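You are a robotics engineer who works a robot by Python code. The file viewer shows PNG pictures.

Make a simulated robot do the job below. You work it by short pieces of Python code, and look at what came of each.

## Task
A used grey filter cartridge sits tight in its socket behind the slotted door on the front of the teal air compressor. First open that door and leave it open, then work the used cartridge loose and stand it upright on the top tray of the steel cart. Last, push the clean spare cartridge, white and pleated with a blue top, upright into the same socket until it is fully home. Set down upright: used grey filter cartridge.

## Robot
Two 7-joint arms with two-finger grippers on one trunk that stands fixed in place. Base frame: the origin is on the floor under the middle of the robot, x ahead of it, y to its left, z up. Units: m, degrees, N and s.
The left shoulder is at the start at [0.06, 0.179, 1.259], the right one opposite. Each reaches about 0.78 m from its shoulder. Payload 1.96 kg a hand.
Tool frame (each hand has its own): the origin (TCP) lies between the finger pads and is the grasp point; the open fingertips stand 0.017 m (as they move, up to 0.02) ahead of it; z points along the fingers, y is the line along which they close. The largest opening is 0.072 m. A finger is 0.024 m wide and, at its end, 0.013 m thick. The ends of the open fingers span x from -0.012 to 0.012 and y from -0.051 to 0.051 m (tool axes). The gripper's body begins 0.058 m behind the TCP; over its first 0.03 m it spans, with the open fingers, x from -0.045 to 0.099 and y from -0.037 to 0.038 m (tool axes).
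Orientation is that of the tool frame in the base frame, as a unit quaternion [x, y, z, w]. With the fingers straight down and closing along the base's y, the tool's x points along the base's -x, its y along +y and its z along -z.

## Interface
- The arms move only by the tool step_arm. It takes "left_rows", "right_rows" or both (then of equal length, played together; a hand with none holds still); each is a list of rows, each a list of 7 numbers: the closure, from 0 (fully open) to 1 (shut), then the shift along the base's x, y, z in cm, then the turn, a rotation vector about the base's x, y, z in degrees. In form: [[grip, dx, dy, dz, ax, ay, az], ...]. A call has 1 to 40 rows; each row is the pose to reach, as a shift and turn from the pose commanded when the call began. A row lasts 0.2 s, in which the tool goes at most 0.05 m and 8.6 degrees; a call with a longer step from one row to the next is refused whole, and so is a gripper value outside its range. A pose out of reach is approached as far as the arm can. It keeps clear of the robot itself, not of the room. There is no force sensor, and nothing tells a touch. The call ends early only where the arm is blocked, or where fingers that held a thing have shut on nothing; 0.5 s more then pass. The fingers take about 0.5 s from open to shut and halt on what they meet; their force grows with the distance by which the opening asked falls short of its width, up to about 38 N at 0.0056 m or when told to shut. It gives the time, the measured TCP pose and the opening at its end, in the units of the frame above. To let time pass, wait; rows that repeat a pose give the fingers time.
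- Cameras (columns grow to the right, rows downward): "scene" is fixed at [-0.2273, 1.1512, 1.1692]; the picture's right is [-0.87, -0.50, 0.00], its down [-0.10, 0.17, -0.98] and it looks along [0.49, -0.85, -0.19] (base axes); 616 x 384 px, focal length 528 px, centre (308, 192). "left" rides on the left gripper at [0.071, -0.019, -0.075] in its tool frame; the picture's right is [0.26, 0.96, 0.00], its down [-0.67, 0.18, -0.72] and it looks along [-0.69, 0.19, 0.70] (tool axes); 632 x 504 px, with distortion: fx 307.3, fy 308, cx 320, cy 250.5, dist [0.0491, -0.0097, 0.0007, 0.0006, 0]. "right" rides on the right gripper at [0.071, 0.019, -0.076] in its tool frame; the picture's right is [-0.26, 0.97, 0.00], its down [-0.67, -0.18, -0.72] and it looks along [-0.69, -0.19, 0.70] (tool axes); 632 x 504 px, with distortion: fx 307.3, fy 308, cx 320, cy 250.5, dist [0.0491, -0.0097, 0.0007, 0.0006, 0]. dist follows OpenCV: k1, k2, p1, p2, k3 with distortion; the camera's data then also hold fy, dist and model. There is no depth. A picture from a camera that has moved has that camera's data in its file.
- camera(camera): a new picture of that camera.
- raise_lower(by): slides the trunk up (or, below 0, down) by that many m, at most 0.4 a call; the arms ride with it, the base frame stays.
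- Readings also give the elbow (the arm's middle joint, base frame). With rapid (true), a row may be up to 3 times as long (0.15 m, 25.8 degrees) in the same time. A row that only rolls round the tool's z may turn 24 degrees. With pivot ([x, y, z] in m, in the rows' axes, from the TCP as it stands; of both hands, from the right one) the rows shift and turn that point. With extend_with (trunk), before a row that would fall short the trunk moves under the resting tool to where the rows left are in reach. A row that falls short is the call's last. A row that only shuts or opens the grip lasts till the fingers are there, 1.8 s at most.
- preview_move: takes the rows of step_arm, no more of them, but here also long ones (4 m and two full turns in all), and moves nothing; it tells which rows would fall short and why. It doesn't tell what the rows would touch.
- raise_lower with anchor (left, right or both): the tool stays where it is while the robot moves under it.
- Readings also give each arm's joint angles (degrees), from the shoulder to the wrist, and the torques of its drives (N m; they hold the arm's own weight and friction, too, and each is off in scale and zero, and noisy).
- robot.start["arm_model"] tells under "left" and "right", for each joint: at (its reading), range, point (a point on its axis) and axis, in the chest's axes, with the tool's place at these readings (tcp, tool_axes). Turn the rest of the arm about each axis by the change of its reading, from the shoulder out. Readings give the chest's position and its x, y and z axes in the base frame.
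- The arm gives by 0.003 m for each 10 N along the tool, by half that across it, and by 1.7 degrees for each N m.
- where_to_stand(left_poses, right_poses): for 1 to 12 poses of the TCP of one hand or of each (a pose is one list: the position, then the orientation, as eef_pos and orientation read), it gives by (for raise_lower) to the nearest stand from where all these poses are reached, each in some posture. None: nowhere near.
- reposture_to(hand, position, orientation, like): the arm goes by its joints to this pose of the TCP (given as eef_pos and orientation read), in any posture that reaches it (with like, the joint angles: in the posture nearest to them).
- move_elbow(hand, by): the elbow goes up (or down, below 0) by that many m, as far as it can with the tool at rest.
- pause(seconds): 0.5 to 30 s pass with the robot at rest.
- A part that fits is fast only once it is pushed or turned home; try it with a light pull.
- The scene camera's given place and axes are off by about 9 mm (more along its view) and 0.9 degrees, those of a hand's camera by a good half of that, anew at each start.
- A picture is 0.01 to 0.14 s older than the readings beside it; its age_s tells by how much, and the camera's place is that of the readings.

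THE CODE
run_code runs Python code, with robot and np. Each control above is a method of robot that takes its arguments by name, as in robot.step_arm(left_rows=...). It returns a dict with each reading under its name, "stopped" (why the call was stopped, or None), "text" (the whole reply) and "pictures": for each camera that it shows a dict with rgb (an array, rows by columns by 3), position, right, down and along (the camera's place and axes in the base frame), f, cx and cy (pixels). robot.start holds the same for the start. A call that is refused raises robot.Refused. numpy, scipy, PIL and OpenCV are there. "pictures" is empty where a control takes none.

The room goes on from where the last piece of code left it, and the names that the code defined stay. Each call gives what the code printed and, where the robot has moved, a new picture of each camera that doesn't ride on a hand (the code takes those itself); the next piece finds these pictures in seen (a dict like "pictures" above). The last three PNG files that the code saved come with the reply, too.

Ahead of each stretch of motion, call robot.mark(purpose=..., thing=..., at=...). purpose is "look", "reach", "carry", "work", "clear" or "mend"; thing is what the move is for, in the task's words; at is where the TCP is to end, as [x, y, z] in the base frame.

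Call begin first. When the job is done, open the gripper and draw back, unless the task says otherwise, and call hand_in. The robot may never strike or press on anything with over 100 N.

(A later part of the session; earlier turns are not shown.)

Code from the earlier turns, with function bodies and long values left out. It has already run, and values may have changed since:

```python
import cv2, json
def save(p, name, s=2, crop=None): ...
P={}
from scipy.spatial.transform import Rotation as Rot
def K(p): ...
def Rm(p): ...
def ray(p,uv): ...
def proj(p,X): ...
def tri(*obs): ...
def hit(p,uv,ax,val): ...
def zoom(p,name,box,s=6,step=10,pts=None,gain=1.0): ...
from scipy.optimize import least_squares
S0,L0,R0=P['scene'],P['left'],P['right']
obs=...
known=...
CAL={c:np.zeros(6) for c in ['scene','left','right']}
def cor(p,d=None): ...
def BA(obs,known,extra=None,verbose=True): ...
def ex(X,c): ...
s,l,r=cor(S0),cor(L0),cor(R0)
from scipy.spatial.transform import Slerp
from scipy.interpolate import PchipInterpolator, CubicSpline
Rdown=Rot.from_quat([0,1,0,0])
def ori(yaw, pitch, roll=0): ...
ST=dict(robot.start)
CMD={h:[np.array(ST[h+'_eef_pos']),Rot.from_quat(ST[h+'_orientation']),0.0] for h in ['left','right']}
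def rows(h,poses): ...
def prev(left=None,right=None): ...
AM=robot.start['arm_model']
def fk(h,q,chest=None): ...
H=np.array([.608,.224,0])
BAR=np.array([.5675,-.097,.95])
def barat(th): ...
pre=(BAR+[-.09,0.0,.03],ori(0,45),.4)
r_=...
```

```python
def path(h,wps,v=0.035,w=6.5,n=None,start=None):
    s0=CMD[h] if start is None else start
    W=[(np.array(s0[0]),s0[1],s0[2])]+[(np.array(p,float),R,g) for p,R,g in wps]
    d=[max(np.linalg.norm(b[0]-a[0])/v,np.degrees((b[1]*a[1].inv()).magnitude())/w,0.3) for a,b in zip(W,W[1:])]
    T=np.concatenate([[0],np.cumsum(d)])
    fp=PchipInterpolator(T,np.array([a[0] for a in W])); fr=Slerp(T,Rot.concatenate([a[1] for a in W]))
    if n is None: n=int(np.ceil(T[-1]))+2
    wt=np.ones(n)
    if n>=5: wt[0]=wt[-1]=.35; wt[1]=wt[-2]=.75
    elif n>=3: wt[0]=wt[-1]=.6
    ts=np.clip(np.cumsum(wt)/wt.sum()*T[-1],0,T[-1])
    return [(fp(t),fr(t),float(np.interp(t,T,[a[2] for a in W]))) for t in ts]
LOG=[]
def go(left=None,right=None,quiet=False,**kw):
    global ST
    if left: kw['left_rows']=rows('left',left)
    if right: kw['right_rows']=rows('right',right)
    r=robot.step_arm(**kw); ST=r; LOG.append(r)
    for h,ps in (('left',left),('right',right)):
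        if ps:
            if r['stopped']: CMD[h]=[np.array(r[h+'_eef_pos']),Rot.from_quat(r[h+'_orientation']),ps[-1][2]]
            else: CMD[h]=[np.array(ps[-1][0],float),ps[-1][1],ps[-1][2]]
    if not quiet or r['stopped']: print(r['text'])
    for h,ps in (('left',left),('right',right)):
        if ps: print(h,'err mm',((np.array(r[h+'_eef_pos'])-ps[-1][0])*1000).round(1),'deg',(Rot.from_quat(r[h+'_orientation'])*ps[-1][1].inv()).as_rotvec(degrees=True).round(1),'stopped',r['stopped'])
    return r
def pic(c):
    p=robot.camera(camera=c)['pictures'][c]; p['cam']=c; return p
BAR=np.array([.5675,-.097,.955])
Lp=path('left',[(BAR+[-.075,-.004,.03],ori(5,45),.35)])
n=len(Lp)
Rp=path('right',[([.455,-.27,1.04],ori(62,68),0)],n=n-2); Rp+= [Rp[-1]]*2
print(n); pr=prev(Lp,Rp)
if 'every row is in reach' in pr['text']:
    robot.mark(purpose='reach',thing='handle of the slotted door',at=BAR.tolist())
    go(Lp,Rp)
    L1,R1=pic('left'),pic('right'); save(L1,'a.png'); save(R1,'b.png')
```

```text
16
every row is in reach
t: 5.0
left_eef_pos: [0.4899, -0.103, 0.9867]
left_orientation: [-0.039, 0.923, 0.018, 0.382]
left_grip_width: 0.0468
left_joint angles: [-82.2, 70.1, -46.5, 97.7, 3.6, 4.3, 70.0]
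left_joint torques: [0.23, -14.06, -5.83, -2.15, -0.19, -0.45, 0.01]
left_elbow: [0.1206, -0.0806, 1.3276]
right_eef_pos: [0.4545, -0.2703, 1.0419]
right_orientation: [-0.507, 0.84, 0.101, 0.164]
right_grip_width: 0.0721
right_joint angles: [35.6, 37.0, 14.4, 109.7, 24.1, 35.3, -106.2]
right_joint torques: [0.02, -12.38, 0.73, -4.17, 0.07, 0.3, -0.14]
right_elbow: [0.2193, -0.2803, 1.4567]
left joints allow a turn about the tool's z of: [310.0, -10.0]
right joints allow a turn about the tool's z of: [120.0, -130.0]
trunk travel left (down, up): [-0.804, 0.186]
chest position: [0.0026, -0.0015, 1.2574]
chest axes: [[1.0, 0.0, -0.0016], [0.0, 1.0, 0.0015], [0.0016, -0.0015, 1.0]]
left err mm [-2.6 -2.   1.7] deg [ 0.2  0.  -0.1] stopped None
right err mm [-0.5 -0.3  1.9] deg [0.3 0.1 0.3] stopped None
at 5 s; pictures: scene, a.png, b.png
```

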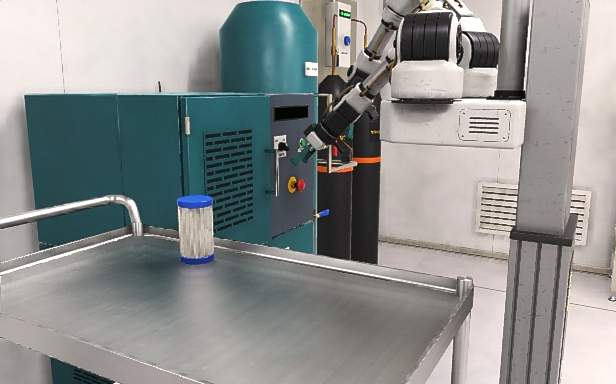

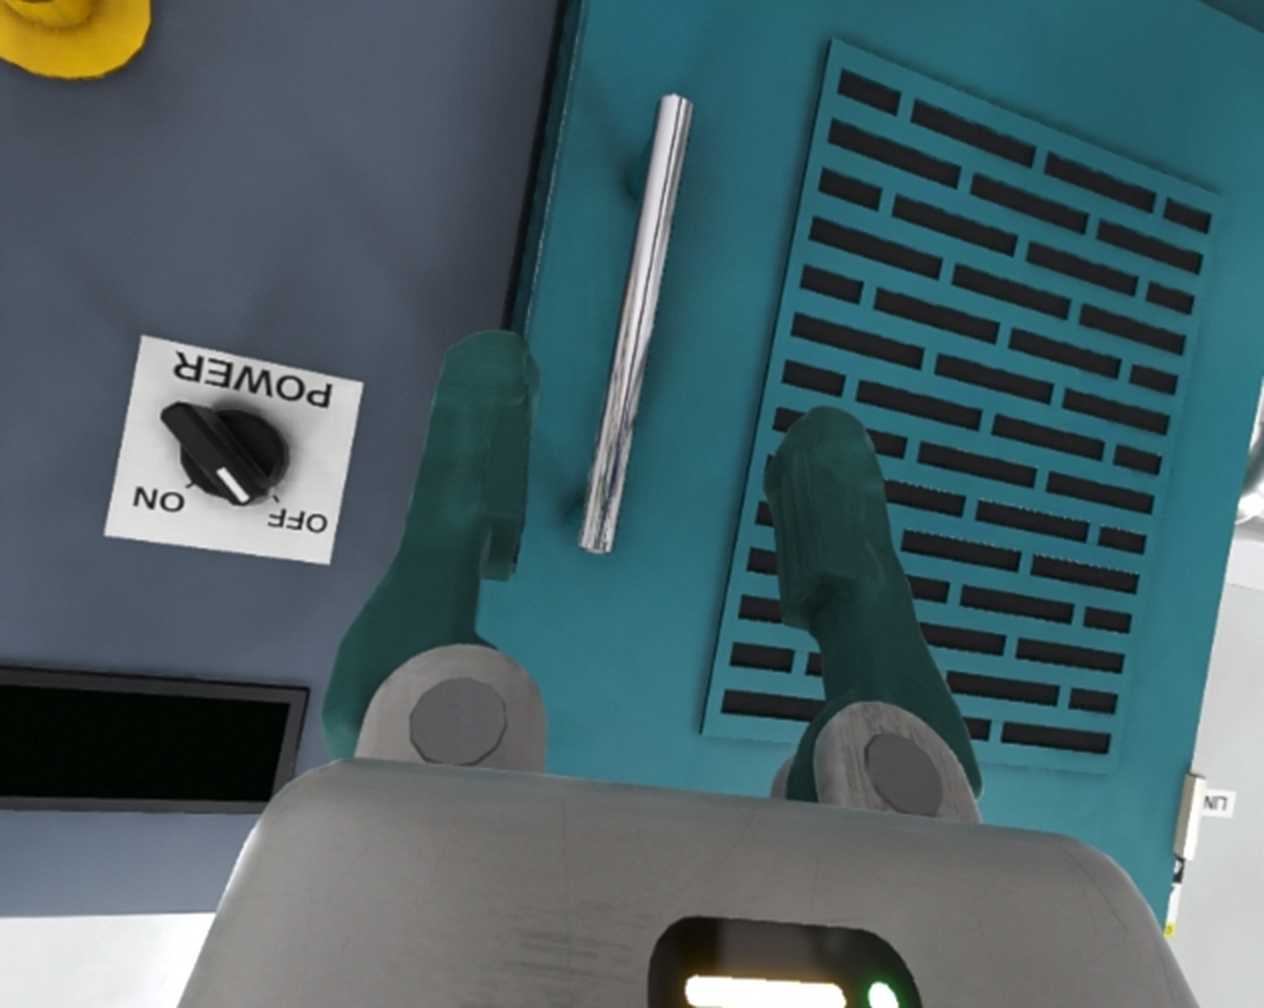

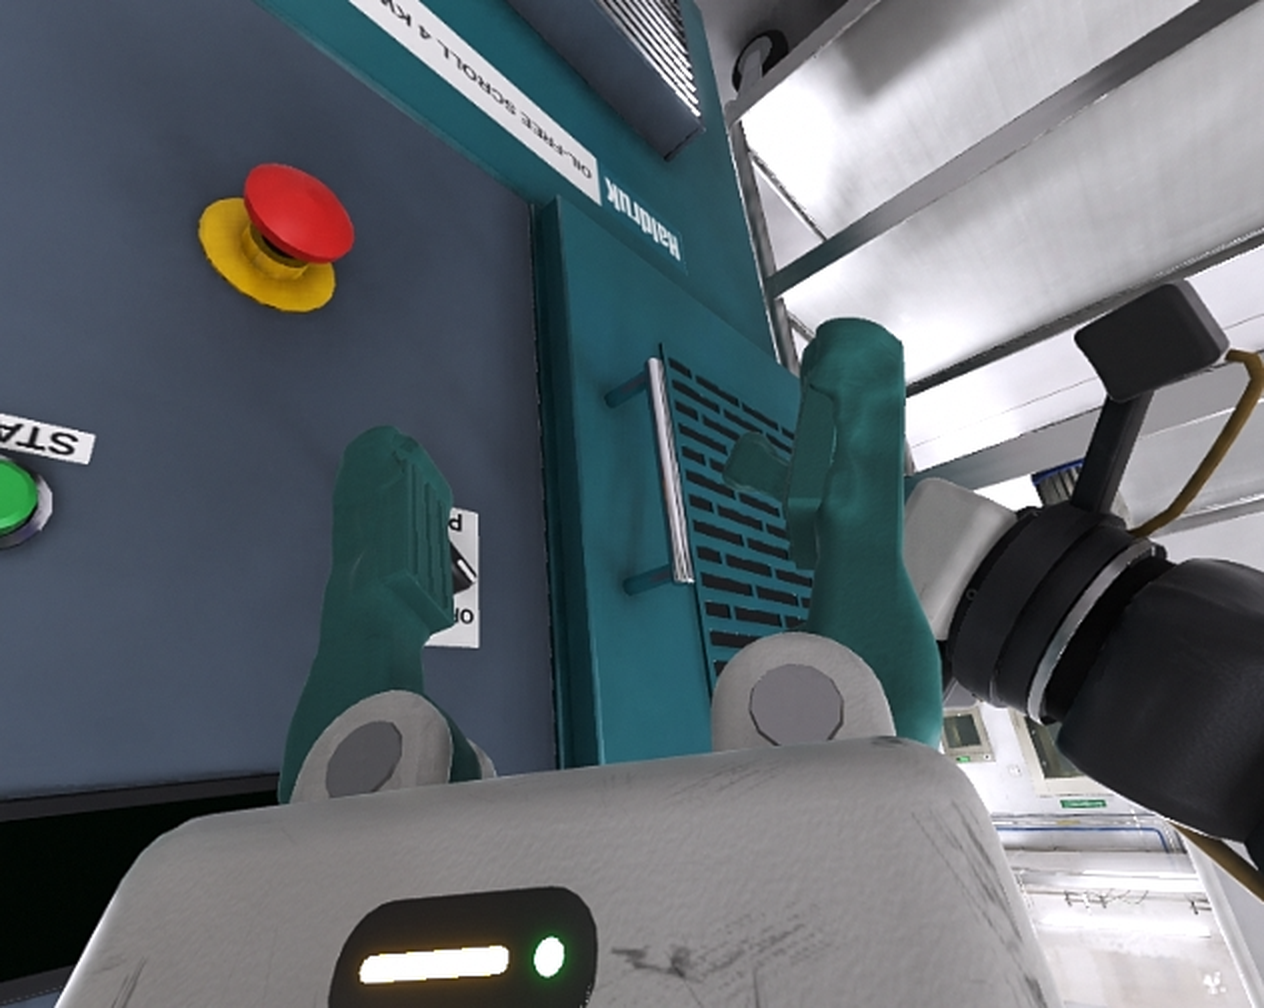

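```python
def h2(u,v,s=2): return ((u+.5)/s-.5,(v+.5)/s-.5)
obs['slotTL']+=[(L1,h2(1107,754))]
obs['slotBL']+=[(L1,h2(1211,214))]
obs['slotTR']+=[(L1,h2(721,712))]
obs['slotBR']+=[(L1,h2(843,68)),(R1,h2(668,356))]
obs['barTop']+=[(L1,h2(595,550)),(R1,h2(684,582))]
obs['barBot']+=[(L1,h2(677,99)),(R1,h2(654,360))]
obs['postT']+=[(R1,h2(630,586))]
obs['postB']+=[(R1,h2(611,401))]
obs['hingeT']+=[(L1,h2(1184,857))]
obs['hingeB']+=[(L1,h2(1196,775))]
obs['doorBR']=[(R0,(287,163)),(R1,h2(556,195))]
obs['powTL']=[(S0,(273.5,135.5)),(L1,h2(330,563)),(R1,h2(479,647)),(R0,h2(475,625))]
obs['powBL']=[(L1,h2(363,382)),(R1,h2(477,512)),(R0,(245.5,271.7))]
obs['boxc']=[(R0,(370,104)),(L0,(153,102)),(R1,h2(668,160))]
X=BA(obs,known,ex)
for p in (cor(R0),): print(hit(p,(497,121),0,X['hingeT'][0]),hit(p,(507,131.5),0,X['hingeT'][0]))
```

```text
scene [ 6.4 -0.4 -6.4] [ 0.11  0.53 -0.17]
left [-0.9 -0.7 -3. ] [-0.32 -0.33 -0.08]
right [ 7.   1.1 -3.4] [-0.03  0.28 -0.07]
slotTL [0.6038 0.1681 1.0644] [1.  1.2 1.4] [(-0.1, -0.0), (-0.1, -0.0), (-0.0, 0.1), (0.0, -0.1)]
plateTL [0.605  0.1742 1.0731] [1.4 1.2 1.5] [(-0.7, -0.3), (-0.1, -0.1), (-0.0, -0.1)]
slotBL [0.6038 0.1679 0.8146] [1.1 1.4 1.7] [(0.2, 0.1), (-0.1, -0.0), (0.1, 0.1)]
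slotTR [ 0.6043 -0.0245  1.0645] [0.8 1.1 1.5] [(0.1, -0.0), (0.2, 0.0), (-0.1, -0.1)]
slotBR [ 0.6045 -0.0245  0.8146] [0.9 1.1 1.6] [(0.3, 0.2), (0.3, -0.2), (-0.2, 0.1), (0.3, -0.3)]
barTop [ 0.5686 -0.0928  1.0074] [0.8 1.  1.4] [(-0.4, -0.1), (-0.5, -0.1), (-0.1, -0.1), (0.1, 0.2)]
barBot [ 0.5686 -0.0931  0.8707] [0.8 1.  1.5] [(-0.2, -0.0), (-0.0, 0.4), (0.2, -0.0), (0.0, -0.0)]
postT [ 0.606  -0.0924  0.9999] [0.8 1.2 1.5] [(0.0, 0.1), (-0.0, -0.1), (-0.1, 0.1)]
postB [ 0.6061 -0.0925  0.8804] [0.8 1.2 1.7] [(-0.0, 0.2), (-0.0, 0.1), (0.1, 0.0)]
hingeT [0.6053 0.227  1.1095] [1.2 1.2 1.4] [(-0.1, -0.2), (-0.2, 0.0), (-0.1, -0.3)]
hingeB [0.6055 0.2267 1.0702] [1.2 1.2 1.5] [(0.0, -0.8), (0.1, -0.1), (0.2, -0.1)]
doorTL [0.6085 0.2245 1.1519] [3.5 1.7 1.4] [(0.1, 0.5), (0.0, 0.1)]
spareTop [0.4255 0.4108 0.9681] [1.7 1.3 1.9] [(0.5, 0.3), (0.1, 0.2)]
green [ 0.6225 -0.3349  1.0018] [3.9 4.9 3.3] [(-0.2, -0.1), (-0.1, -0.1)]
doorBR [ 0.6107 -0.1226  0.7256] [1.6 1.5 2.9] [(0.1, 0.5), (0.2, -0.2)]
powTL [ 0.6297 -0.1741  1.0328] [1.  1.1 1.5] [(0.1, 0.7), (0.1, 0.3), (-0.3, 0.0), (0.1, -0.3)]
powBL [ 0.6298 -0.1747  0.9665] [1.1 1.1 1.5] [(-0.1, -0.2), (0.2, 0.1), (0.0, 0.3)]
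boxc [0.6263 0.0564 0.5229] [1.5 1.7 3.7] [(-0.1, -0.4), (-0.0, 0.1), (-0.2, 0.2)]
cost 11.510375574537157
[0.6053 0.2277 0.7695] [0.6053 0.2279 0.8056]
at 5 s; pictures: none, as the robot has not moved
```

```python
for h in CMD: CMD[h][0]=np.array(ST[h+'_eef_pos'])
BAR=np.array([.5686,-.093,.955]); H=np.array([.6058,.2268,0])
G=BAR+[.001,0,0]
Lp=path('left',[(G,ori(5,45),.45)],v=.028)
Lp+=[(G,ori(5,45),1.0)]
go(Lp)
L2,R2=pic('left'),pic('right'); save(L2,'a.png',1.5); save(R2,'b.png',1.5)
```

```text
t: 7.4
left_eef_pos: [0.5726, -0.0933, 0.9527]
left_orientation: [-0.04, 0.923, 0.017, 0.382]
left_grip_width: 0.0048
left_joint angles: [-64.9, 79.4, -42.3, 76.4, 2.3, 7.3, 66.1]
left_joint torques: [0.47, -15.16, -6.2, -1.15, -0.16, 0.35, 0.06]
left_elbow: [0.1967, -0.0537, 1.2828]
right_eef_pos: [0.4553, -0.2717, 1.0416]
right_orientation: [-0.507, 0.84, 0.102, 0.164]
right_grip_width: 0.0721
right_joint angles: [35.7, 36.8, 14.5, 109.9, 24.2, 35.2, -106.3]
right_joint torques: [0.33, -13.05, 1.54, -3.47, 0.17, 0.18, -0.16]
right_elbow: [0.2175, -0.2827, 1.4551]
left joints allow a turn about the tool's z of: [290.0, -160.0]
trunk travel left (down, up): [-0.803, 0.187]
chest position: [0.0045, -0.0017, 1.2577]
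chest axes: [[1.0, -0.0002, -0.003], [0.0002, 1.0, 0.0022], [0.003, -0.0022, 1.0]]
left err mm [ 3.  -0.3 -2.3] deg [ 0.  0. -0.] stopped None
at 7 s; pictures: scene, a.png, b.png
```

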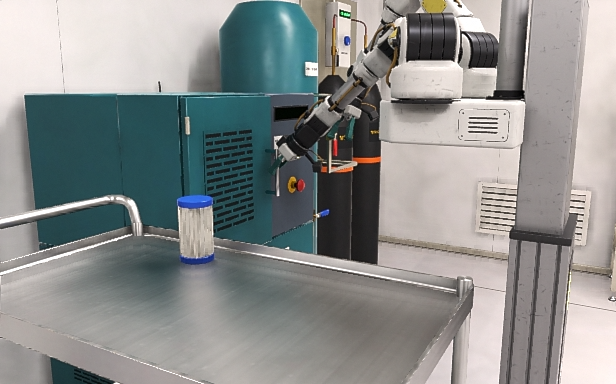

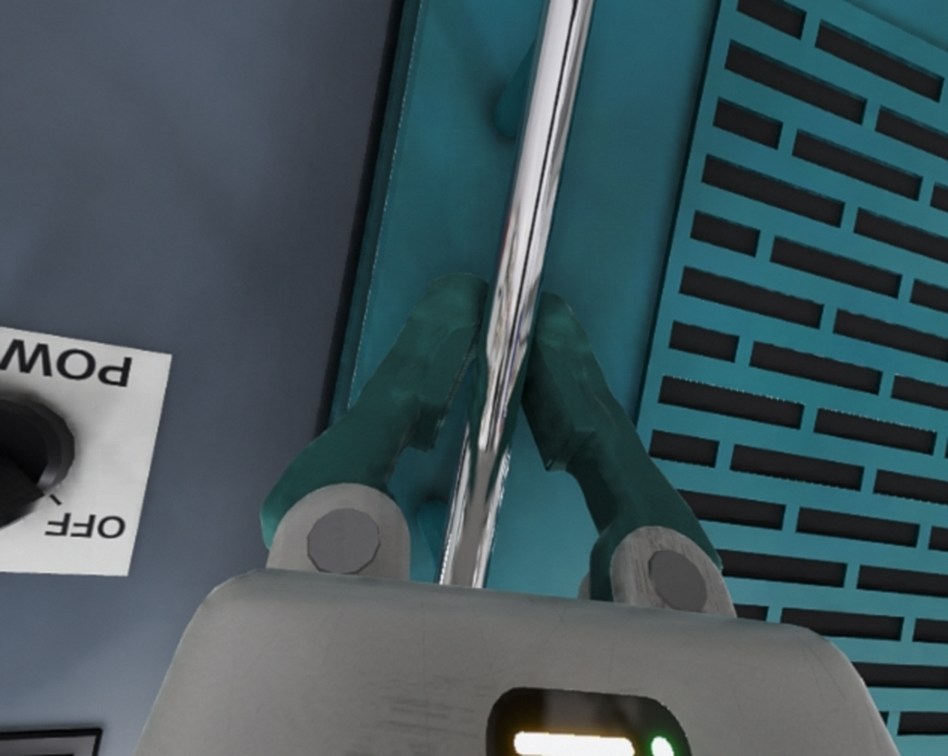

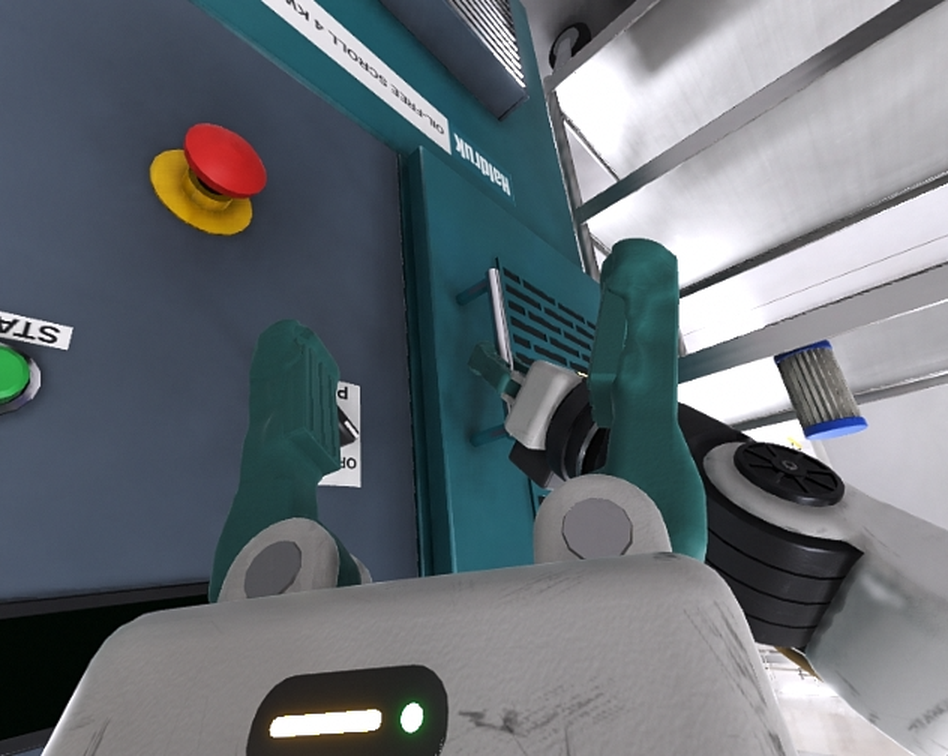

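```python
print(robot.camera(camera='left')['text'])
def tcp_from(p,h):
    return p['position']
print(L1['position'], np.array(LOG[0]['left_eef_pos'])+Rot.from_quat(LOG[0]['left_orientation']).apply([.071,-.019,-.075]))
print(L2['position'], np.array(LOG[1]['left_eef_pos'])+Rot.from_quat(LOG[1]['left_orientation']).apply([.071,-.019,-.075]))
print(L0['position'], np.array(robot.start['left_eef_pos'])+Rot.from_quat(robot.start['left_orientation']).apply([.071,-.019,-.075]))
CMD['left'][0]=G0=np.array([.5718,-.0928,.9533])
def doorpose(th,g=1.0): return (H+Rot.from_euler('z',-th,degrees=True).apply(G0-H),ori(5-th*.9,45),g)
ths=np.cumsum([1,2,3,4]+[5]*14+[4,3,1.5]); print(ths)
prev([doorpose(t) for t in ths]);
```

```text
taken
[ 0.3887 -0.1305  0.9913] [ 0.3887 -0.1308  0.9895]
[ 0.4726 -0.1232  0.9561] [ 0.4714 -0.1212  0.9556]
[0.2957 0.3282 1.1875] [0.2949 0.3294 1.1878]
[ 1.   3.   6.  10.  15.  20.  25.  30.  35.  40.  45.  50.  55.  60.  65.  70.  75.  80.  84.  87.  88.5]
every row is in reach
at 7 s; pictures: scene
```

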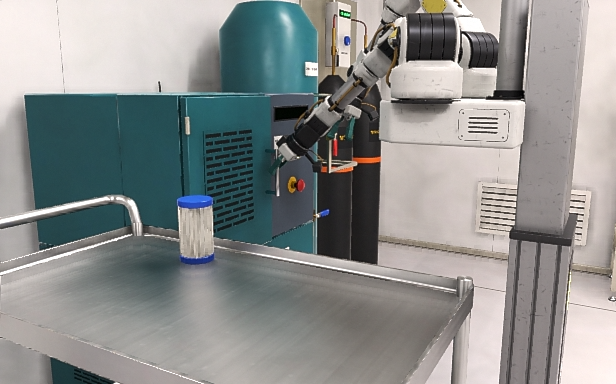

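```python
robot.mark(purpose='work',thing='slotted door',at=doorpose(88.5)[0].tolist())
go([doorpose(t) for t in ths])
L3,R3=pic('left'),pic('right'); save(L3,'a.png',1.5); save(R3,'b.png',2)
```

```text
t: 11.2
left_eef_pos: [0.2986, 0.148, 0.9554]
left_orientation: [0.451, 0.804, -0.186, 0.339]
left_grip_width: 0.0
left_joint angles: [-56.8, 96.7, -47.8, 143.3, -30.2, -113.2, 27.0]
left_joint torques: [0.02, -8.09, -3.82, 3.75, -0.54, -0.96, 0.14]
left_elbow: [0.2277, -0.0289, 1.2035]
right_eef_pos: [0.4551, -0.2706, 1.0412]
right_orientation: [-0.507, 0.84, 0.102, 0.164]
right_grip_width: 0.0721
right_joint angles: [35.7, 37.1, 14.4, 109.6, 24.1, 35.3, -106.4]
right_joint torques: [-0.29, -12.95, 1.19, -4.35, 0.05, 0.3, -0.06]
right_elbow: [0.2171, -0.2828, 1.4557]
left joints allow a turn about the tool's z of: [200.0, -180.0]
trunk travel left (down, up): [-0.804, 0.186]
chest position: [0.0019, -0.0016, 1.2586]
chest axes: [[1.0, 0.0001, -0.002], [-0.0001, 1.0, 0.0009], [0.002, -0.0009, 1.0]]
stopped in row 18 (left hand): the arm was blocked; the commanded pose is now the measured one
left err mm [  13.2 -104.4    2.1] deg [-0.3 -0.6 16.2] stopped stopped in row 18 (left hand): the arm was blocked; the commanded pose is now the measured one
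at 11 s; pictures: scene, a.png, b.png
```

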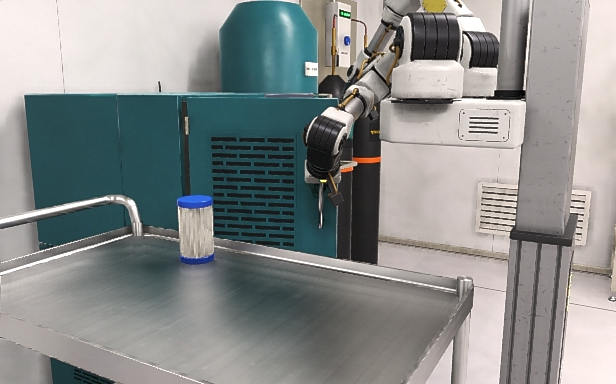

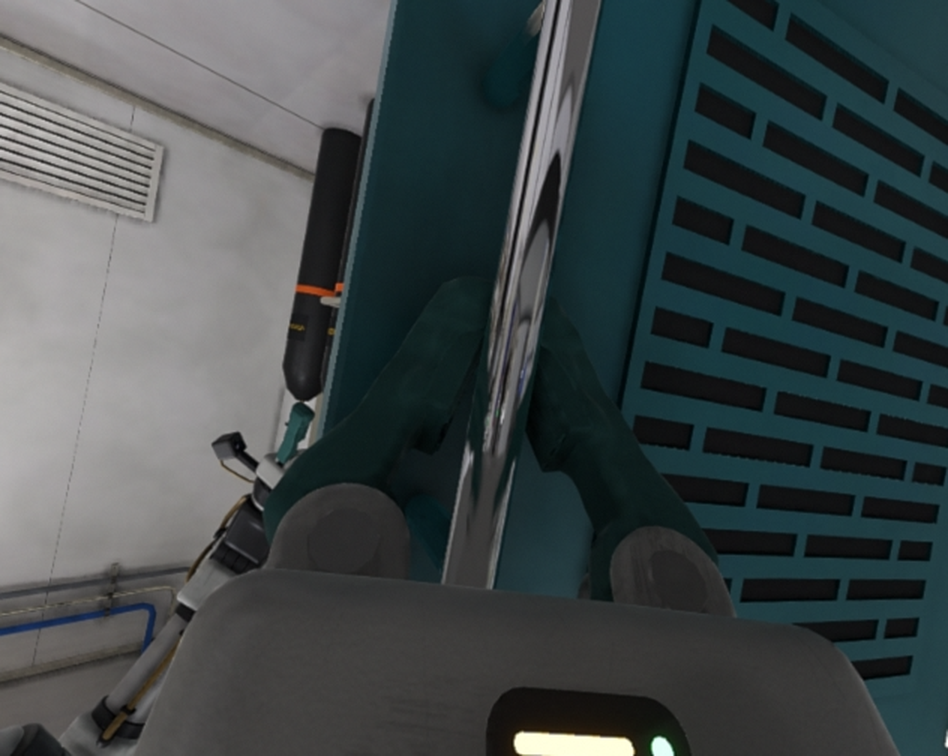

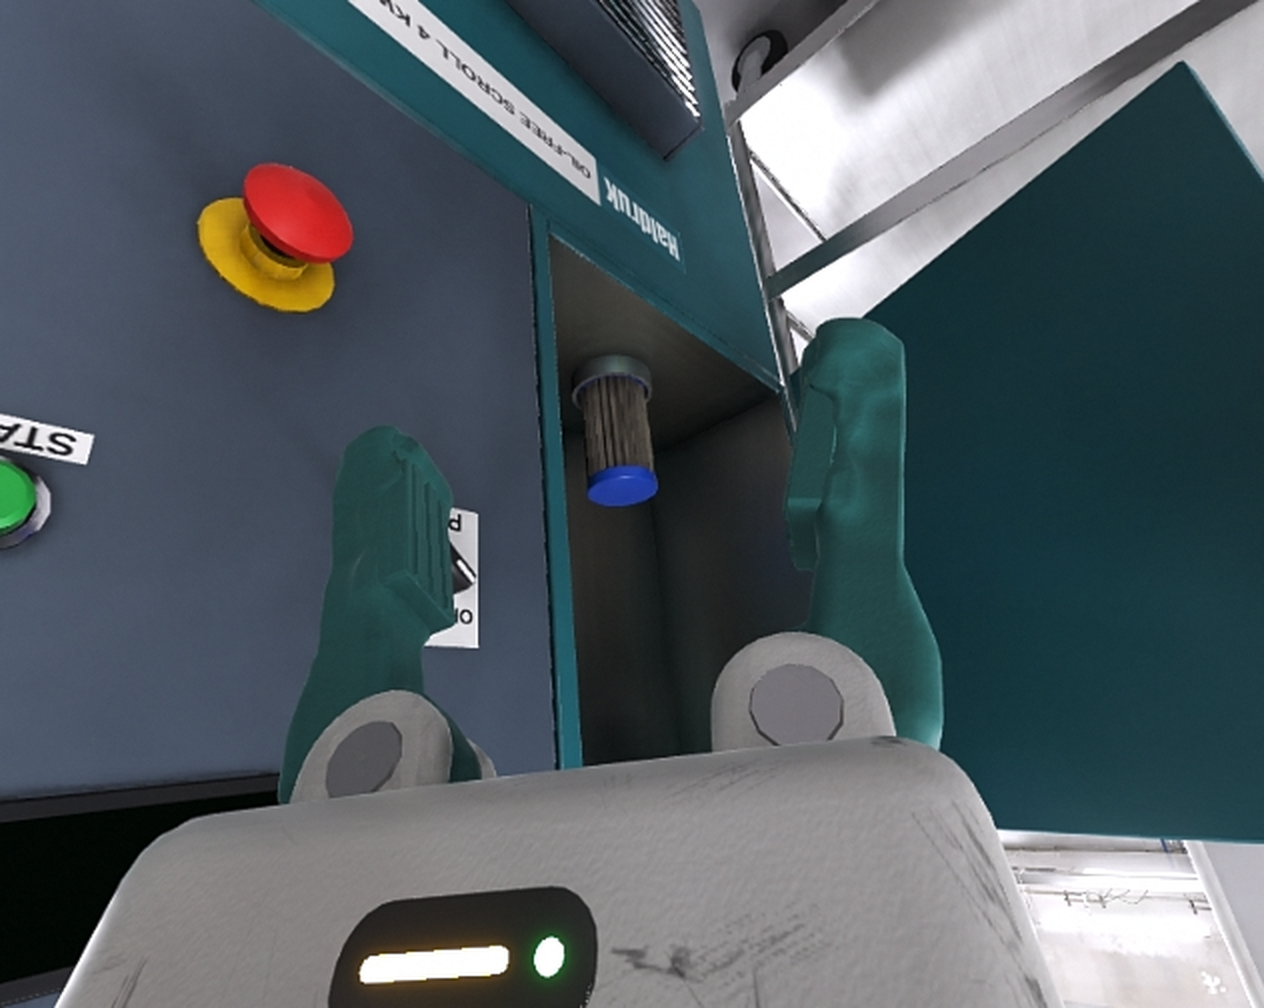

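```python
LIM=np.array(AM['left']['range'])
def jac(h,q,chest=None):
    m=AM[h]; pts=np.array(m['point']+[m['tcp']]); ax=np.array(m['axis']); T=np.array(m['tool_axes']).T
    for i in range(7):
        R=cv2.Rodrigues(ax[i]/np.linalg.norm(ax[i])*np.radians(q[i]-m['at'][i]))[0]
        pts[i+1:]=(pts[i+1:]-pts[i])@R.T+pts[i]; ax[i+1:]=ax[i+1:]@R.T; T=R@T
    J=np.vstack([np.cross(ax,pts[7]-pts[:7]).T,ax.T])
    return pts+np.array(ST['chest position'] if chest is None else chest),Rot.from_matrix(T),J
def ikstep(h,q,p,R,W=np.ones(7),chest=None,it=4):
    q=np.array(q,float)
    for _ in range(it):
        pts,T,J=jac(h,q,chest); e=np.concatenate([p-pts[7],(R*T.inv()).as_rotvec()])
        q=q+np.degrees(W*(np.linalg.pinv(J*W)@e))
    return q
def doordist(Pw,th):
    Q=Rot.from_euler('z',th,degrees=True).apply(np.atleast_2d(Pw)-H)+H
    lo=np.array([.606,-.123,.725]);hi=np.array([.628,.226,1.152])
    return np.linalg.norm(np.maximum(np.maximum(lo-Q,Q-hi),0),axis=1)
def armdoor(pts,th):
    t=np.linspace(0,1,25)[:,None]
    return round(doordist(pts[1]+(pts[3]-pts[1])*t,th).min(),3),round(doordist(pts[3]+(pts[5]-pts[3])*t,th).min(),3)
q=np.array(ST['left_joint angles']); pts,T,J=jac('left',q); print(pts)
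p=pts[7].copy(); R=T
v=np.array(ST['left_eef_pos'])-H; v0=G0-H
th=np.degrees(np.arctan2(v0[1],v0[0])-np.arctan2(v[1],v[0])); print(th,np.hypot(*v[:2]),np.hypot(*v0[:2]))
nprev=None
for i in range(40):
    pts,T,J=jac('left',q)
    if i%2==0: print(q.round(0),pts[3].round(3),armdoor(pts,th))
    nv=np.linalg.svd(J)[2][-1]
    if nprev is None:
        if jac('left',q+nv)[0][3,2]<pts[3,2]: nv=-nv
    elif nv@nprev<0: nv=-nv
    nprev=nv; q=ikstep('left',q+nv*8,p,R)
# test min-norm prediction on the door swing
q=np.array(LOG[1]['left_joint angles'])
for t in np.arange(0,90,2.5):
    pp,RR,_=doorpose(t); q=ikstep('left',q,pp,RR)
    if t%10==0 or t>70: print(t,q.round(0),jac('left',q)[0][3],armdoor(jac('left',q)[0],t))
```

```text
[[ 0.0602  0.1759  1.1592]
 [ 0.0602  0.1758  1.2592]
 [ 0.1042  0.1084  1.2498]
 [ 0.2269 -0.0323  1.2047]
 [ 0.2451  0.0587  1.1534]
 [ 0.2258  0.2605  1.0886]
 [ 0.2523  0.2182  1.0395]
 [ 0.2973  0.147   0.9569]]
69.54076439741522 0.31714551865035084 0.32140342250822407
[ -57.   97.  -48.  143.  -30. -113.   27.] [ 0.227 -0.032  1.205] (np.float64(0.134), np.float64(0.052))
[ -50.   89.  -47.  143.  -38. -108.   19.] [ 0.253 -0.015  1.239] (np.float64(0.13), np.float64(0.042))
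[ -42.   82.  -44.  143.  -45. -102.   12.] [0.276 0.011 1.274] (np.float64(0.136), np.float64(0.049))
[-34.  75. -41. 143. -51. -95.   5.] [0.293 0.043 1.306] (np.float64(0.151), np.float64(0.068))
[-26.  68. -36. 143. -56. -87.  -1.] [0.304 0.081 1.335] (np.float64(0.167), np.float64(0.09))
[-16.  62. -31. 143. -60. -79.  -5.] [0.307 0.121 1.359] (np.float64(0.185), np.float64(0.11))
[ -6.  58. -24. 143. -64. -72. -10.] [0.305 0.163 1.377] (np.float64(0.202), np.float64(0.128))
[  4.  54. -17. 143. -66. -64. -14.] [0.297 0.203 1.39 ] (np.float64(0.216), np.float64(0.143))
[ 15.  52.  -9. 143. -69. -57. -17.] [0.285 0.241 1.397] (np.float64(0.229), np.float64(0.156))
[ 26.  52.  -1. 143. -71. -49. -20.] [0.27  0.278 1.4  ] (np.float64(0.238), np.float64(0.165))
[ 37.  52.   7. 143. -73. -42. -24.] [0.25  0.313 1.398] (np.float64(0.246), np.float64(0.165))
[ 48.  54.  15. 143. -74. -35. -27.] [0.227 0.345 1.392] (np.float64(0.251), np.float64(0.165))
[ 58.  57.  23. 143. -75. -27. -32.] [0.2   0.376 1.38 ] (np.float64(0.253), np.float64(0.165))
[ 68.  61.  29. 143. -73. -19. -38.] [0.17  0.402 1.365] (np.float64(0.253), np.float64(0.165))
[ 75.  65.  34. 143. -69. -12. -46.] [0.143 0.42  1.347] (np.float64(0.253), np.float64(0.165))
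[ 80.  68.  36. 143. -60.  -8. -58.] [0.126 0.429 1.335] (np.float64(0.253), np.float64(0.165))
[ 82.  70.  38. 143. -50.  -6. -69.] [0.117 0.433 1.328] (np.float64(0.253), np.float64(0.165))
[ 84.  71.  38. 143. -39.  -5. -81.] [0.111 0.435 1.324] (np.float64(0.253), np.float64(0.165))
[ 85.  71.  39. 143. -28.  -4. -92.] [0.106 0.437 1.32 ] (np.float64(0.253), np.float64(0.165))
[  85.   72.   39.  143.  -17.   -4. -104.] [0.103 0.438 1.318] (np.float64(0.253), np.float64(0.165))
0.0 [-64.  80. -42.  76.   2.   7.  66.] [ 0.1975 -0.058   1.2826] (np.float64(0.429), np.float64(0.167))
10.0 [-72.  73. -41.  96.  -1.  -9.  63.] [ 0.1654 -0.0694  1.3128] (np.float64(0.415), np.float64(0.166))
20.0 [-77.  69. -41. 112.  -3. -24.  60.] [ 0.141  -0.0741  1.3308] (np.float64(0.39), np.float64(0.166))
30.0 [-80.  68. -41. 125.  -6. -40.  57.] [ 0.1261 -0.0768  1.3363] (np.float64(0.356), np.float64(0.166))
40.0 [-81.  70. -41. 136.  -9. -58.  53.] [ 0.1244 -0.0802  1.326 ] (np.float64(0.312), np.float64(0.165))
50.0 [-78.  77. -41. 144. -13. -77.  48.] [ 0.1396 -0.0821  1.2948] (np.float64(0.255), np.float64(0.146))
60.0 [-71.  89. -43. 146. -18. -98.  42.] [ 0.1705 -0.0724  1.2407] (np.float64(0.195), np.float64(0.105))
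70.0 [ -62.  103.  -48.  143.  -23. -117.   34.] [ 0.2027 -0.0398  1.1736] (np.float64(0.144), np.float64(0.064))
72.5 [ -60.  107.  -49.  142.  -24. -121.   33.] [ 0.2089 -0.028   1.157 ] (np.float64(0.135), np.float64(0.056))
75.0 [ -57.  111.  -51.  140.  -25. -124.   31.] [ 0.2141 -0.0151  1.1411] (np.float64(0.129), np.float64(0.048))
77.5 [ -55.  115.  -53.  138.  -26. -128.   29.] [ 0.2184 -0.0012  1.1261] (np.float64(0.125), np.float64(0.04))
80.0 [ -52.  119.  -55.  135.  -27. -131.   28.] [0.2218 0.0134 1.1122] (np.float64(0.123), np.float64(0.034))
82.5 [ -50.  122.  -58.  133.  -28. -134.   26.] [0.2243 0.0287 1.0995] (np.float64(0.122), np.float64(0.029))
85.0 [ -47.  126.  -61.  130.  -28. -136.   25.] [0.2262 0.0443 1.0882] (np.float64(0.122), np.float64(0.024))
87.5 [ -43.  129.  -64.  127.  -28. -139.   24.] [0.2275 0.0602 1.0783] (np.float64(0.123), np.float64(0.02))
at 11 s; pictures: none, as the robot has not moved
```

```python
def armdoor(pts,th):
    t=np.linspace(0,1,25)[:,None]
    return [float(round(doordist(pts[a]+(pts[b]-pts[a])*t,th).min(),3)) for a,b in ((1,3),(3,4),(4,5),(5,6))]
def selfmotion(q,th,chest=None,n=24,ev=2):
    pts,R,J=jac('left',q,chest);p=pts[7].copy();nprev=None
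    for i in range(n):
        pts,T,J=jac('left',q,chest)
        if i%ev==0: print('   ',q.round(0),pts[3].round(3),armdoor(pts,th))
        nv=np.linalg.svd(J)[2][-1]
        if nprev is None:
            if jac('left',q+nv,chest)[0][3,2]<pts[3,2]: nv=-nv
        elif nv@nprev<0: nv=-nv
        nprev=nv; q=ikstep('left',q+nv*8,p,R,chest=chest)
    return q
q0=np.array(ST['left_joint angles']); pts,T,J=jac('left',q0);p=pts[7].copy()
print('trunk up'); q=q0.copy(); c=np.array(ST['chest position'])
for dz in np.arange(0,.13,.02):
    q=ikstep('left',q,p,T,chest=c+[0,0,dz]); pts=jac('left',q,c+[0,0,dz])[0]; print(round(dz,2),q.round(0),pts[3],armdoor(pts,69.5))
print('back'); q=q0.copy()
for t in [69.5,67,65,62,60]:
    pp,RR,_=doorpose(t); q=ikstep('left',q,pp,RR); pts=jac('left',q)[0]; print(t,q.round(0),pts[3],armdoor(pts,t))
q=selfmotion(q,60,n=16)
for t in np.arange(60,98,2.5):
    pp,RR,_=doorpose(t); q=ikstep('left',q,pp,RR); pts=jac('left',q)[0]; print(t,q.round(0),pts[3],armdoor(pts,t))
S3=pic('scene'); zoom(S3,'a.png',(270,0,450,240),5,gain=1.3)
zoom(R3,'b.png',(255,100,410,280),7,gain=2)
```

```text
trunk up
0.0 [ -57.   97.  -48.  143.  -30. -113.   27.] [ 0.2269 -0.0323  1.2047] [0.134, 0.048, 0.037, 0.116]
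0.02 [ -55.   98.  -45.  140.  -28. -111.   26.] [ 0.2297 -0.0275  1.216 ] [0.136, 0.046, 0.036, 0.116]
0.04 [ -54.  100.  -42.  137.  -26. -110.   25.] [ 0.2321 -0.0224  1.2268] [0.139, 0.046, 0.035, 0.116]
0.06 [ -53.  102.  -40.  133.  -24. -108.   24.] [ 0.2338 -0.0171  1.2372] [0.141, 0.047, 0.035, 0.116]
0.08 [ -52.  104.  -38.  130.  -23. -106.   23.] [ 0.2351 -0.0114  1.2473] [0.144, 0.049, 0.036, 0.116]
0.1 [ -51.  106.  -36.  126.  -21. -104.   22.] [ 0.2357 -0.0054  1.2571] [0.147, 0.052, 0.038, 0.116]
0.12 [ -49.  108.  -35.  122.  -20. -102.   22.] [0.2358 0.0009 1.2667] [0.15, 0.056, 0.041, 0.116]
back
69.5 [ -57.   97.  -47.  143.  -30. -112.   27.] [ 0.2265 -0.0328  1.2051] [0.135, 0.049, 0.039, 0.116]
67 [ -59.   93.  -45.  145.  -28. -108.   29.] [ 0.2192 -0.0419  1.2216] [0.146, 0.06, 0.049, 0.116]
65 [ -61.   90.  -44.  145.  -26. -105.   31.] [ 0.2129 -0.0482  1.2348] [0.157, 0.071, 0.057, 0.116]
62 [-63.  86. -42. 146. -24. -99.  33.] [ 0.2028 -0.056   1.2541] [0.174, 0.087, 0.071, 0.116]
60 [-65.  83. -42. 146. -22. -95.  35.] [ 0.196  -0.06    1.2664] [0.187, 0.098, 0.081, 0.116]
    [-65.  83. -42. 146. -22. -95.  35.] [ 0.196 -0.06   1.266] [0.187, 0.098, 0.081, 0.116]
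    [-56.  76. -39. 146. -28. -91.  26.] [ 0.227 -0.036  1.298] [0.182, 0.091, 0.074, 0.116]
    [-47.  70. -35. 146. -32. -86.  18.] [ 0.253 -0.004  1.327] [0.185, 0.096, 0.079, 0.116]
    [-38.  64. -29. 146. -36. -81.  10.] [0.273 0.033 1.351] [0.195, 0.111, 0.093, 0.116]
    [-27.  59. -23. 146. -39. -75.   2.] [0.287 0.073 1.369] [0.209, 0.131, 0.109, 0.116]
    [-17.  56. -16. 146. -42. -70.  -4.] [0.295 0.115 1.382] [0.224, 0.151, 0.125, 0.116]
    [ -6.  54.  -9. 146. -43. -64. -11.] [0.298 0.157 1.39 ] [0.239, 0.17, 0.139, 0.116]
    [  5.  53.  -1. 146. -44. -59. -18.] [0.296 0.198 1.393] [0.253, 0.189, 0.152, 0.116]
60.0 [ 16.  54.   6. 146. -44. -53. -25.] [0.2897 0.2379 1.3917] [0.265, 0.208, 0.163, 0.116]
62.5 [ 18.  53.   4. 146. -51. -52. -24.] [0.2861 0.2473 1.393 ] [0.257, 0.21, 0.163, 0.116]
65.0 [ 20.  53.   1. 145. -57. -52. -23.] [0.2824 0.256  1.3943] [0.249, 0.211, 0.163, 0.116]
67.5 [ 22.  53.  -1. 144. -64. -51. -21.] [0.2786 0.2637 1.3957] [0.242, 0.212, 0.163, 0.116]
70.0 [ 23.  52.  -3. 143. -71. -51. -19.] [0.2752 0.2703 1.3968] [0.234, 0.212, 0.163, 0.116]
72.5 [ 24.  52.  -6. 142. -77. -51. -17.] [0.2722 0.2757 1.3976] [0.226, 0.211, 0.162, 0.116]
75.0 [ 25.  52.  -8. 140. -83. -52. -15.] [0.2698 0.2801 1.3979] [0.219, 0.209, 0.16, 0.116]
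77.5 [ 26.  52. -10. 138. -89. -53. -13.] [0.2682 0.2837 1.3976] [0.213, 0.205, 0.159, 0.116]
80.0 [ 26.  53. -12. 135. -94. -54. -11.] [0.2673 0.2866 1.3967] [0.208, 0.201, 0.156, 0.115]
82.5 [ 27.  53. -14. 133. -99. -55.  -9.] [0.267  0.2891 1.3951] [0.203, 0.197, 0.153, 0.115]
85.0 [  27.   54.  -16.  130. -103.  -57.   -8.] [0.2672 0.2913 1.3929] [0.199, 0.191, 0.15, 0.115]
87.5 [  27.   54.  -17.  127. -107.  -58.   -6.] [0.2678 0.2935 1.39  ] [0.196, 0.186, 0.147, 0.115]
90.0 [  27.   55.  -19.  124. -111.  -60.   -5.] [0.2687 0.2958 1.3865] [0.194, 0.18, 0.143, 0.115]
92.5 [  27.   56.  -20.  121. -114.  -62.   -4.] [0.2698 0.2981 1.3824] [0.192, 0.174, 0.139, 0.115]
95.0 [  28.   57.  -21.  117. -117.  -64.   -3.] [0.271  0.3005 1.3778] [0.189, 0.167, 0.135, 0.115]
97.5 [  28.   59.  -22.  114. -120.  -66.   -2.] [0.2723 0.3031 1.3726] [0.187, 0.161, 0.13, 0.115]
at 11 s; pictures: a.png, b.png
```

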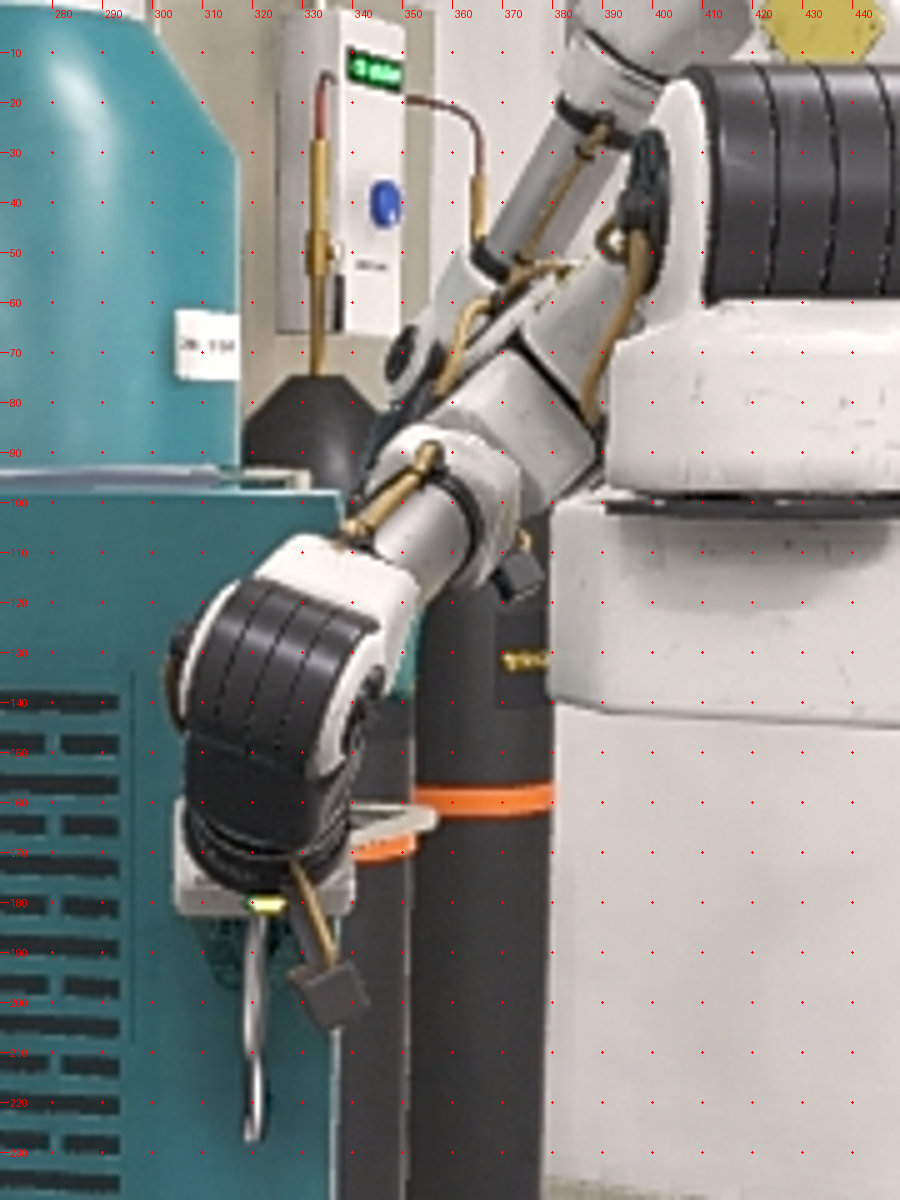

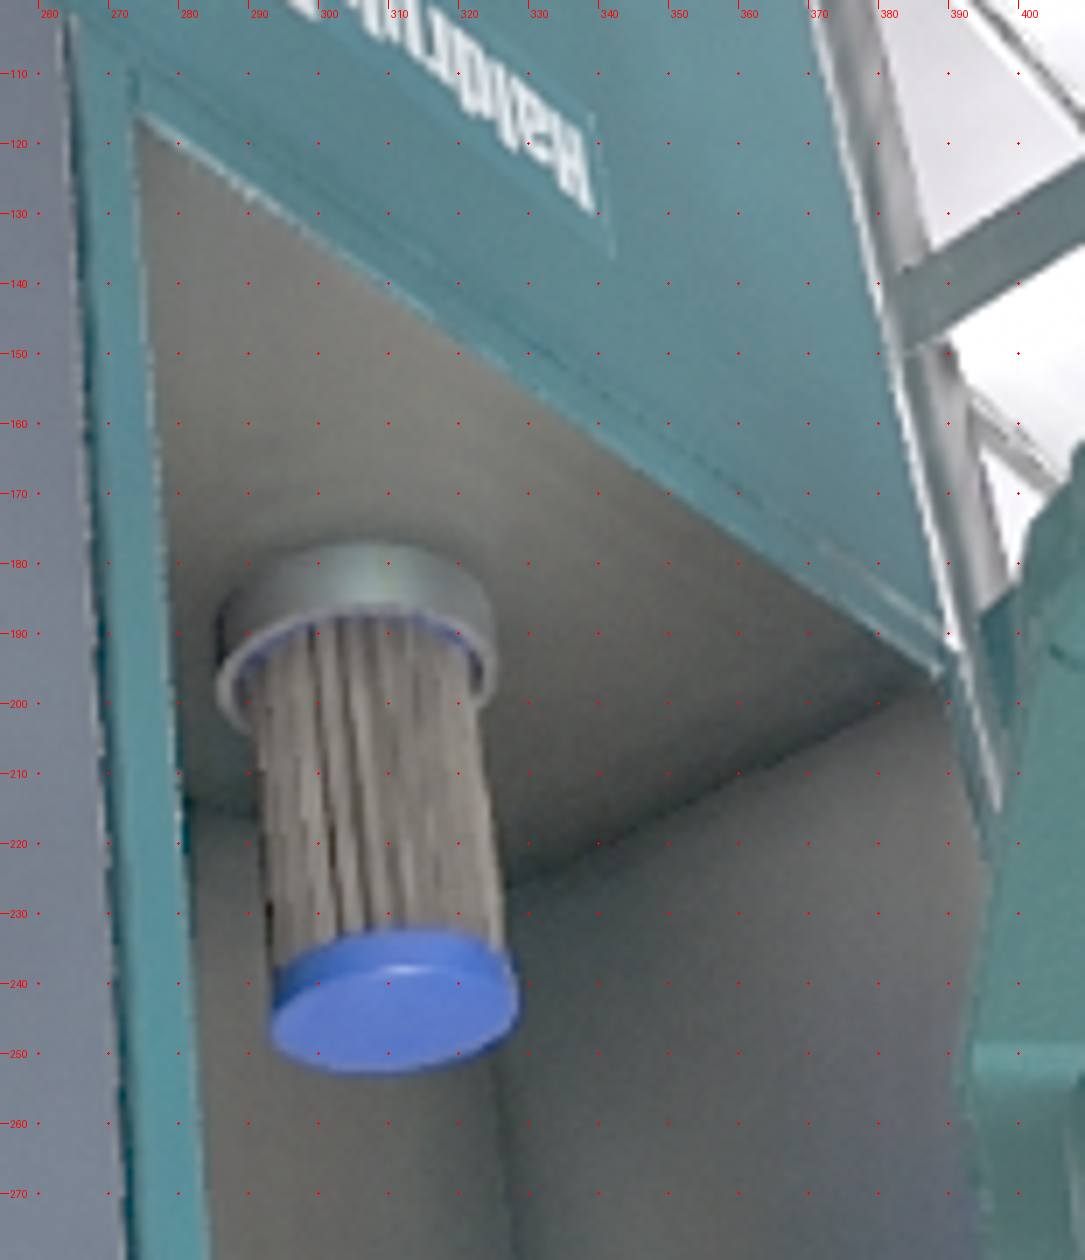

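```python
r=cor(R3)
print('opening',hit(r,(273.7,116),0,.63),hit(r,(389,195),0,.63))
for z in [.855,.86,.865]: print(hit(r,(310.8,245.3),2,z), np.linalg.norm(hit(r,(293,247),2,z)-hit(r,(328.5,243.5),2,z)))
print('back corner',hit(r,(322,228),2,.74),hit(r,(282,215),2,.74))
pA=(np.array(ST['left_eef_pos'])+[.2973,.147,.9554])/2; RA=CMD['left'][1]; CMD['left'][0]=pA.copy()
def doorpose2(th,g=1.0):
    Rz=Rot.from_euler('z',-(th-69.5),degrees=True); return (H+Rz.apply(pA-H),Rz*RA,g)
robot.mark(purpose='mend',thing='slotted door',at=doorpose2(63.5)[0].tolist())
go([doorpose2(t) for t in (68,65,63.5)])
if not ST['stopped']:
    print(armdoor(jac('left',np.array(ST['left_joint angles']))[0],63.5))
    ST=robot.move_elbow(hand='left',by=0.145); print(ST['text'])
```

```text
opening [ 0.63   -0.1138  0.7375] [0.63   0.2171 0.7316]
[0.7349 0.0588 0.855 ] 0.06730022288224609
[0.7275 0.0502 0.86  ] 0.06588869402257112
[0.72   0.0416 0.865 ] 0.0643935555781788
back corner [0.8156 0.202  0.74  ] [0.8285 0.0791 0.74  ]
t: 12.3
left_eef_pos: [0.3076, 0.1169, 0.9556]
left_orientation: [0.406, 0.828, -0.167, 0.35]
left_grip_width: 0.0
left_joint angles: [-59.6, 84.9, -43.0, 146.2, -26.9, -100.8, 29.0]
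left_joint torques: [-0.87, -8.77, -2.85, 3.12, -0.29, -1.06, 0.09]
left_elbow: [0.2163, -0.0421, 1.2561]
right_eef_pos: [0.4556, -0.2706, 1.0413]
right_orientation: [-0.507, 0.84, 0.102, 0.164]
right_grip_width: 0.0721
right_joint angles: [35.8, 37.1, 14.4, 109.6, 24.1, 35.3, -106.4]
right_joint torques: [0.34, -13.11, 0.74, -3.61, 0.13, 0.19, -0.08]
right_elbow: [0.2171, -0.2828, 1.4557]
left joints allow a turn about the tool's z of: [30.0, -360.0]
trunk travel left (down, up): [-0.804, 0.186]
chest position: [0.003, -0.0008, 1.2588]
chest axes: [[1.0, 0.0, -0.0024], [0.0, 1.0, 0.0006], [0.0024, -0.0006, 1.0]]
left err mm [-0.3  1.1  0.2] deg [-0.  -0.1  0.4] stopped None
[0.164, 0.075, 0.06, 0.116]
t: 13.9
left_eef_pos: [0.3081, 0.1187, 0.956]
left_orientation: [0.406, 0.828, -0.165, 0.35]
left_grip_width: 0.0
left_joint angles: [-5.2, 54.2, -14.3, 146.4, -50.8, -66.7, -11.3]
left_joint torques: [-0.12, -9.71, -0.02, 1.44, -0.72, -0.75, 0.1]
left_elbow: [0.2983, 0.1659, 1.392]
right_eef_pos: [0.4558, -0.2695, 1.0414]
right_orientation: [-0.507, 0.84, 0.101, 0.164]
right_grip_width: 0.0721
right_joint angles: [35.8, 37.0, 14.4, 109.7, 24.1, 35.4, -106.4]
right_joint torques: [-0.36, -12.93, 0.64, -4.15, 0.09, 0.26, -0.02]
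right_elbow: [0.218, -0.2818, 1.4513]
trunk travel left (down, up): [-0.804, 0.186]
chest position: [0.0023, -0.0003, 1.2582]
chest axes: [[1.0, -0.0001, -0.0021], [0.0001, 1.0, -0.0002], [0.0021, 0.0002, 1.0]]
at 14 s; pictures: scene
```

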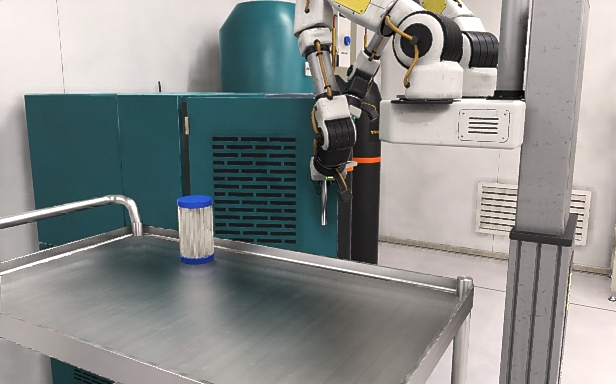

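```python
def sim(poses,th=None,q=None,chest=None,ev=1,start=None):
    q=np.array(ST['left_joint angles']) if q is None else q
    for i,(p,R,g) in enumerate(poses):
        q=ikstep('left',q,np.array(p),R,chest=chest); pts=jac('left',q,chest)[0]
        t=th[i] if hasattr(th,'__len__') else th
        flag='LIM' if ((q<LIM[:,0]+2)|(q>LIM[:,1]-2)).any() else ''
        if i%ev==0 or i==len(poses)-1 or flag: print(i,np.array(p).round(3),q.round(0),pts[3].round(3),armdoor(pts,t),round(doordist(pts[7],t)[0],3),flag)
    return q
ths=[65,68,72.5,77,81.5,86,89,91]
sim([doorpose2(t) for t in ths],ths)
robot.mark(purpose='work',thing='slotted door',at=doorpose2(96)[0].tolist())
go([doorpose2(t) for t in ths])
def force(r,h='left'):
    pts,T,J=jac(h,np.array(r[h+'_joint angles']),r['chest position']); return J
```

```text
0 [0.305 0.124 0.955] [ -4.  55. -16. 145. -55. -67. -11.] [0.301 0.168 1.386] [0.222, 0.164, 0.136, 0.116] 0.034 LIM
1 [0.3   0.139 0.955] [ -3.  56. -19. 144. -62. -68. -11.] [0.302 0.177 1.384] [0.212, 0.161, 0.134, 0.116] 0.034 
2 [0.294 0.164 0.955] [ -0.  57. -24. 141. -71. -69. -11.] [0.305 0.189 1.379] [0.199, 0.157, 0.131, 0.116] 0.034 
3 [0.29  0.188 0.955] [  2.  59. -28. 138. -80. -71. -11.] [0.306 0.2   1.373] [0.188, 0.151, 0.127, 0.116] 0.034 
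4 [0.288 0.213 0.955] [  3.  60. -32. 133. -87. -73. -11.] [0.308 0.21  1.367] [0.179, 0.145, 0.122, 0.116] 0.034 
5 [0.288 0.238 0.955] [  5.  62. -35. 128. -94. -75. -10.] [0.31  0.22  1.359] [0.172, 0.138, 0.117, 0.116] 0.034 
6 [0.289 0.255 0.955] [  6.  64. -36. 124. -98. -77. -10.] [0.311 0.226 1.354] [0.169, 0.133, 0.113, 0.116] 0.034 
7 [0.29  0.266 0.955] [   7.   65.  -37.  122. -101.  -78.  -10.] [0.312 0.23  1.35 ] [0.167, 0.129, 0.111, 0.116] 0.034 
t: 15.8
left_eef_pos: [0.2918, 0.2674, 0.956]
left_orientation: [0.593, 0.708, -0.244, 0.296]
left_grip_width: 0.0
left_joint angles: [7.3, 63.9, -37.3, 122.2, -100.7, -77.3, -9.7]
left_joint torques: [1.27, -7.22, -4.11, 2.18, -1.55, 0.39, 0.12]
left_elbow: [0.3126, 0.2308, 1.3557]
right_eef_pos: [0.4563, -0.27, 1.0409]
right_orientation: [-0.507, 0.84, 0.102, 0.164]
right_grip_width: 0.0721
right_joint angles: [35.9, 36.8, 14.5, 109.9, 24.2, 35.3, -106.5]
right_joint torques: [0.11, -12.62, 0.97, -3.8, 0.12, 0.27, -0.16]
right_elbow: [0.218, -0.2818, 1.4513]
left joints allow a turn about the tool's z of: [200.0, -180.0]
trunk travel left (down, up): [-0.804, 0.186]
chest position: [0.0053, 0.0002, 1.2588]
chest axes: [[1.0, -0.0001, -0.0033], [0.0001, 1.0, 0.0004], [0.0033, -0.0004, 1.0]]
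left err mm [1.5 1.6 0.6] deg [0.4 0.1 0.2] stopped None
at 16 s; pictures: scene
```

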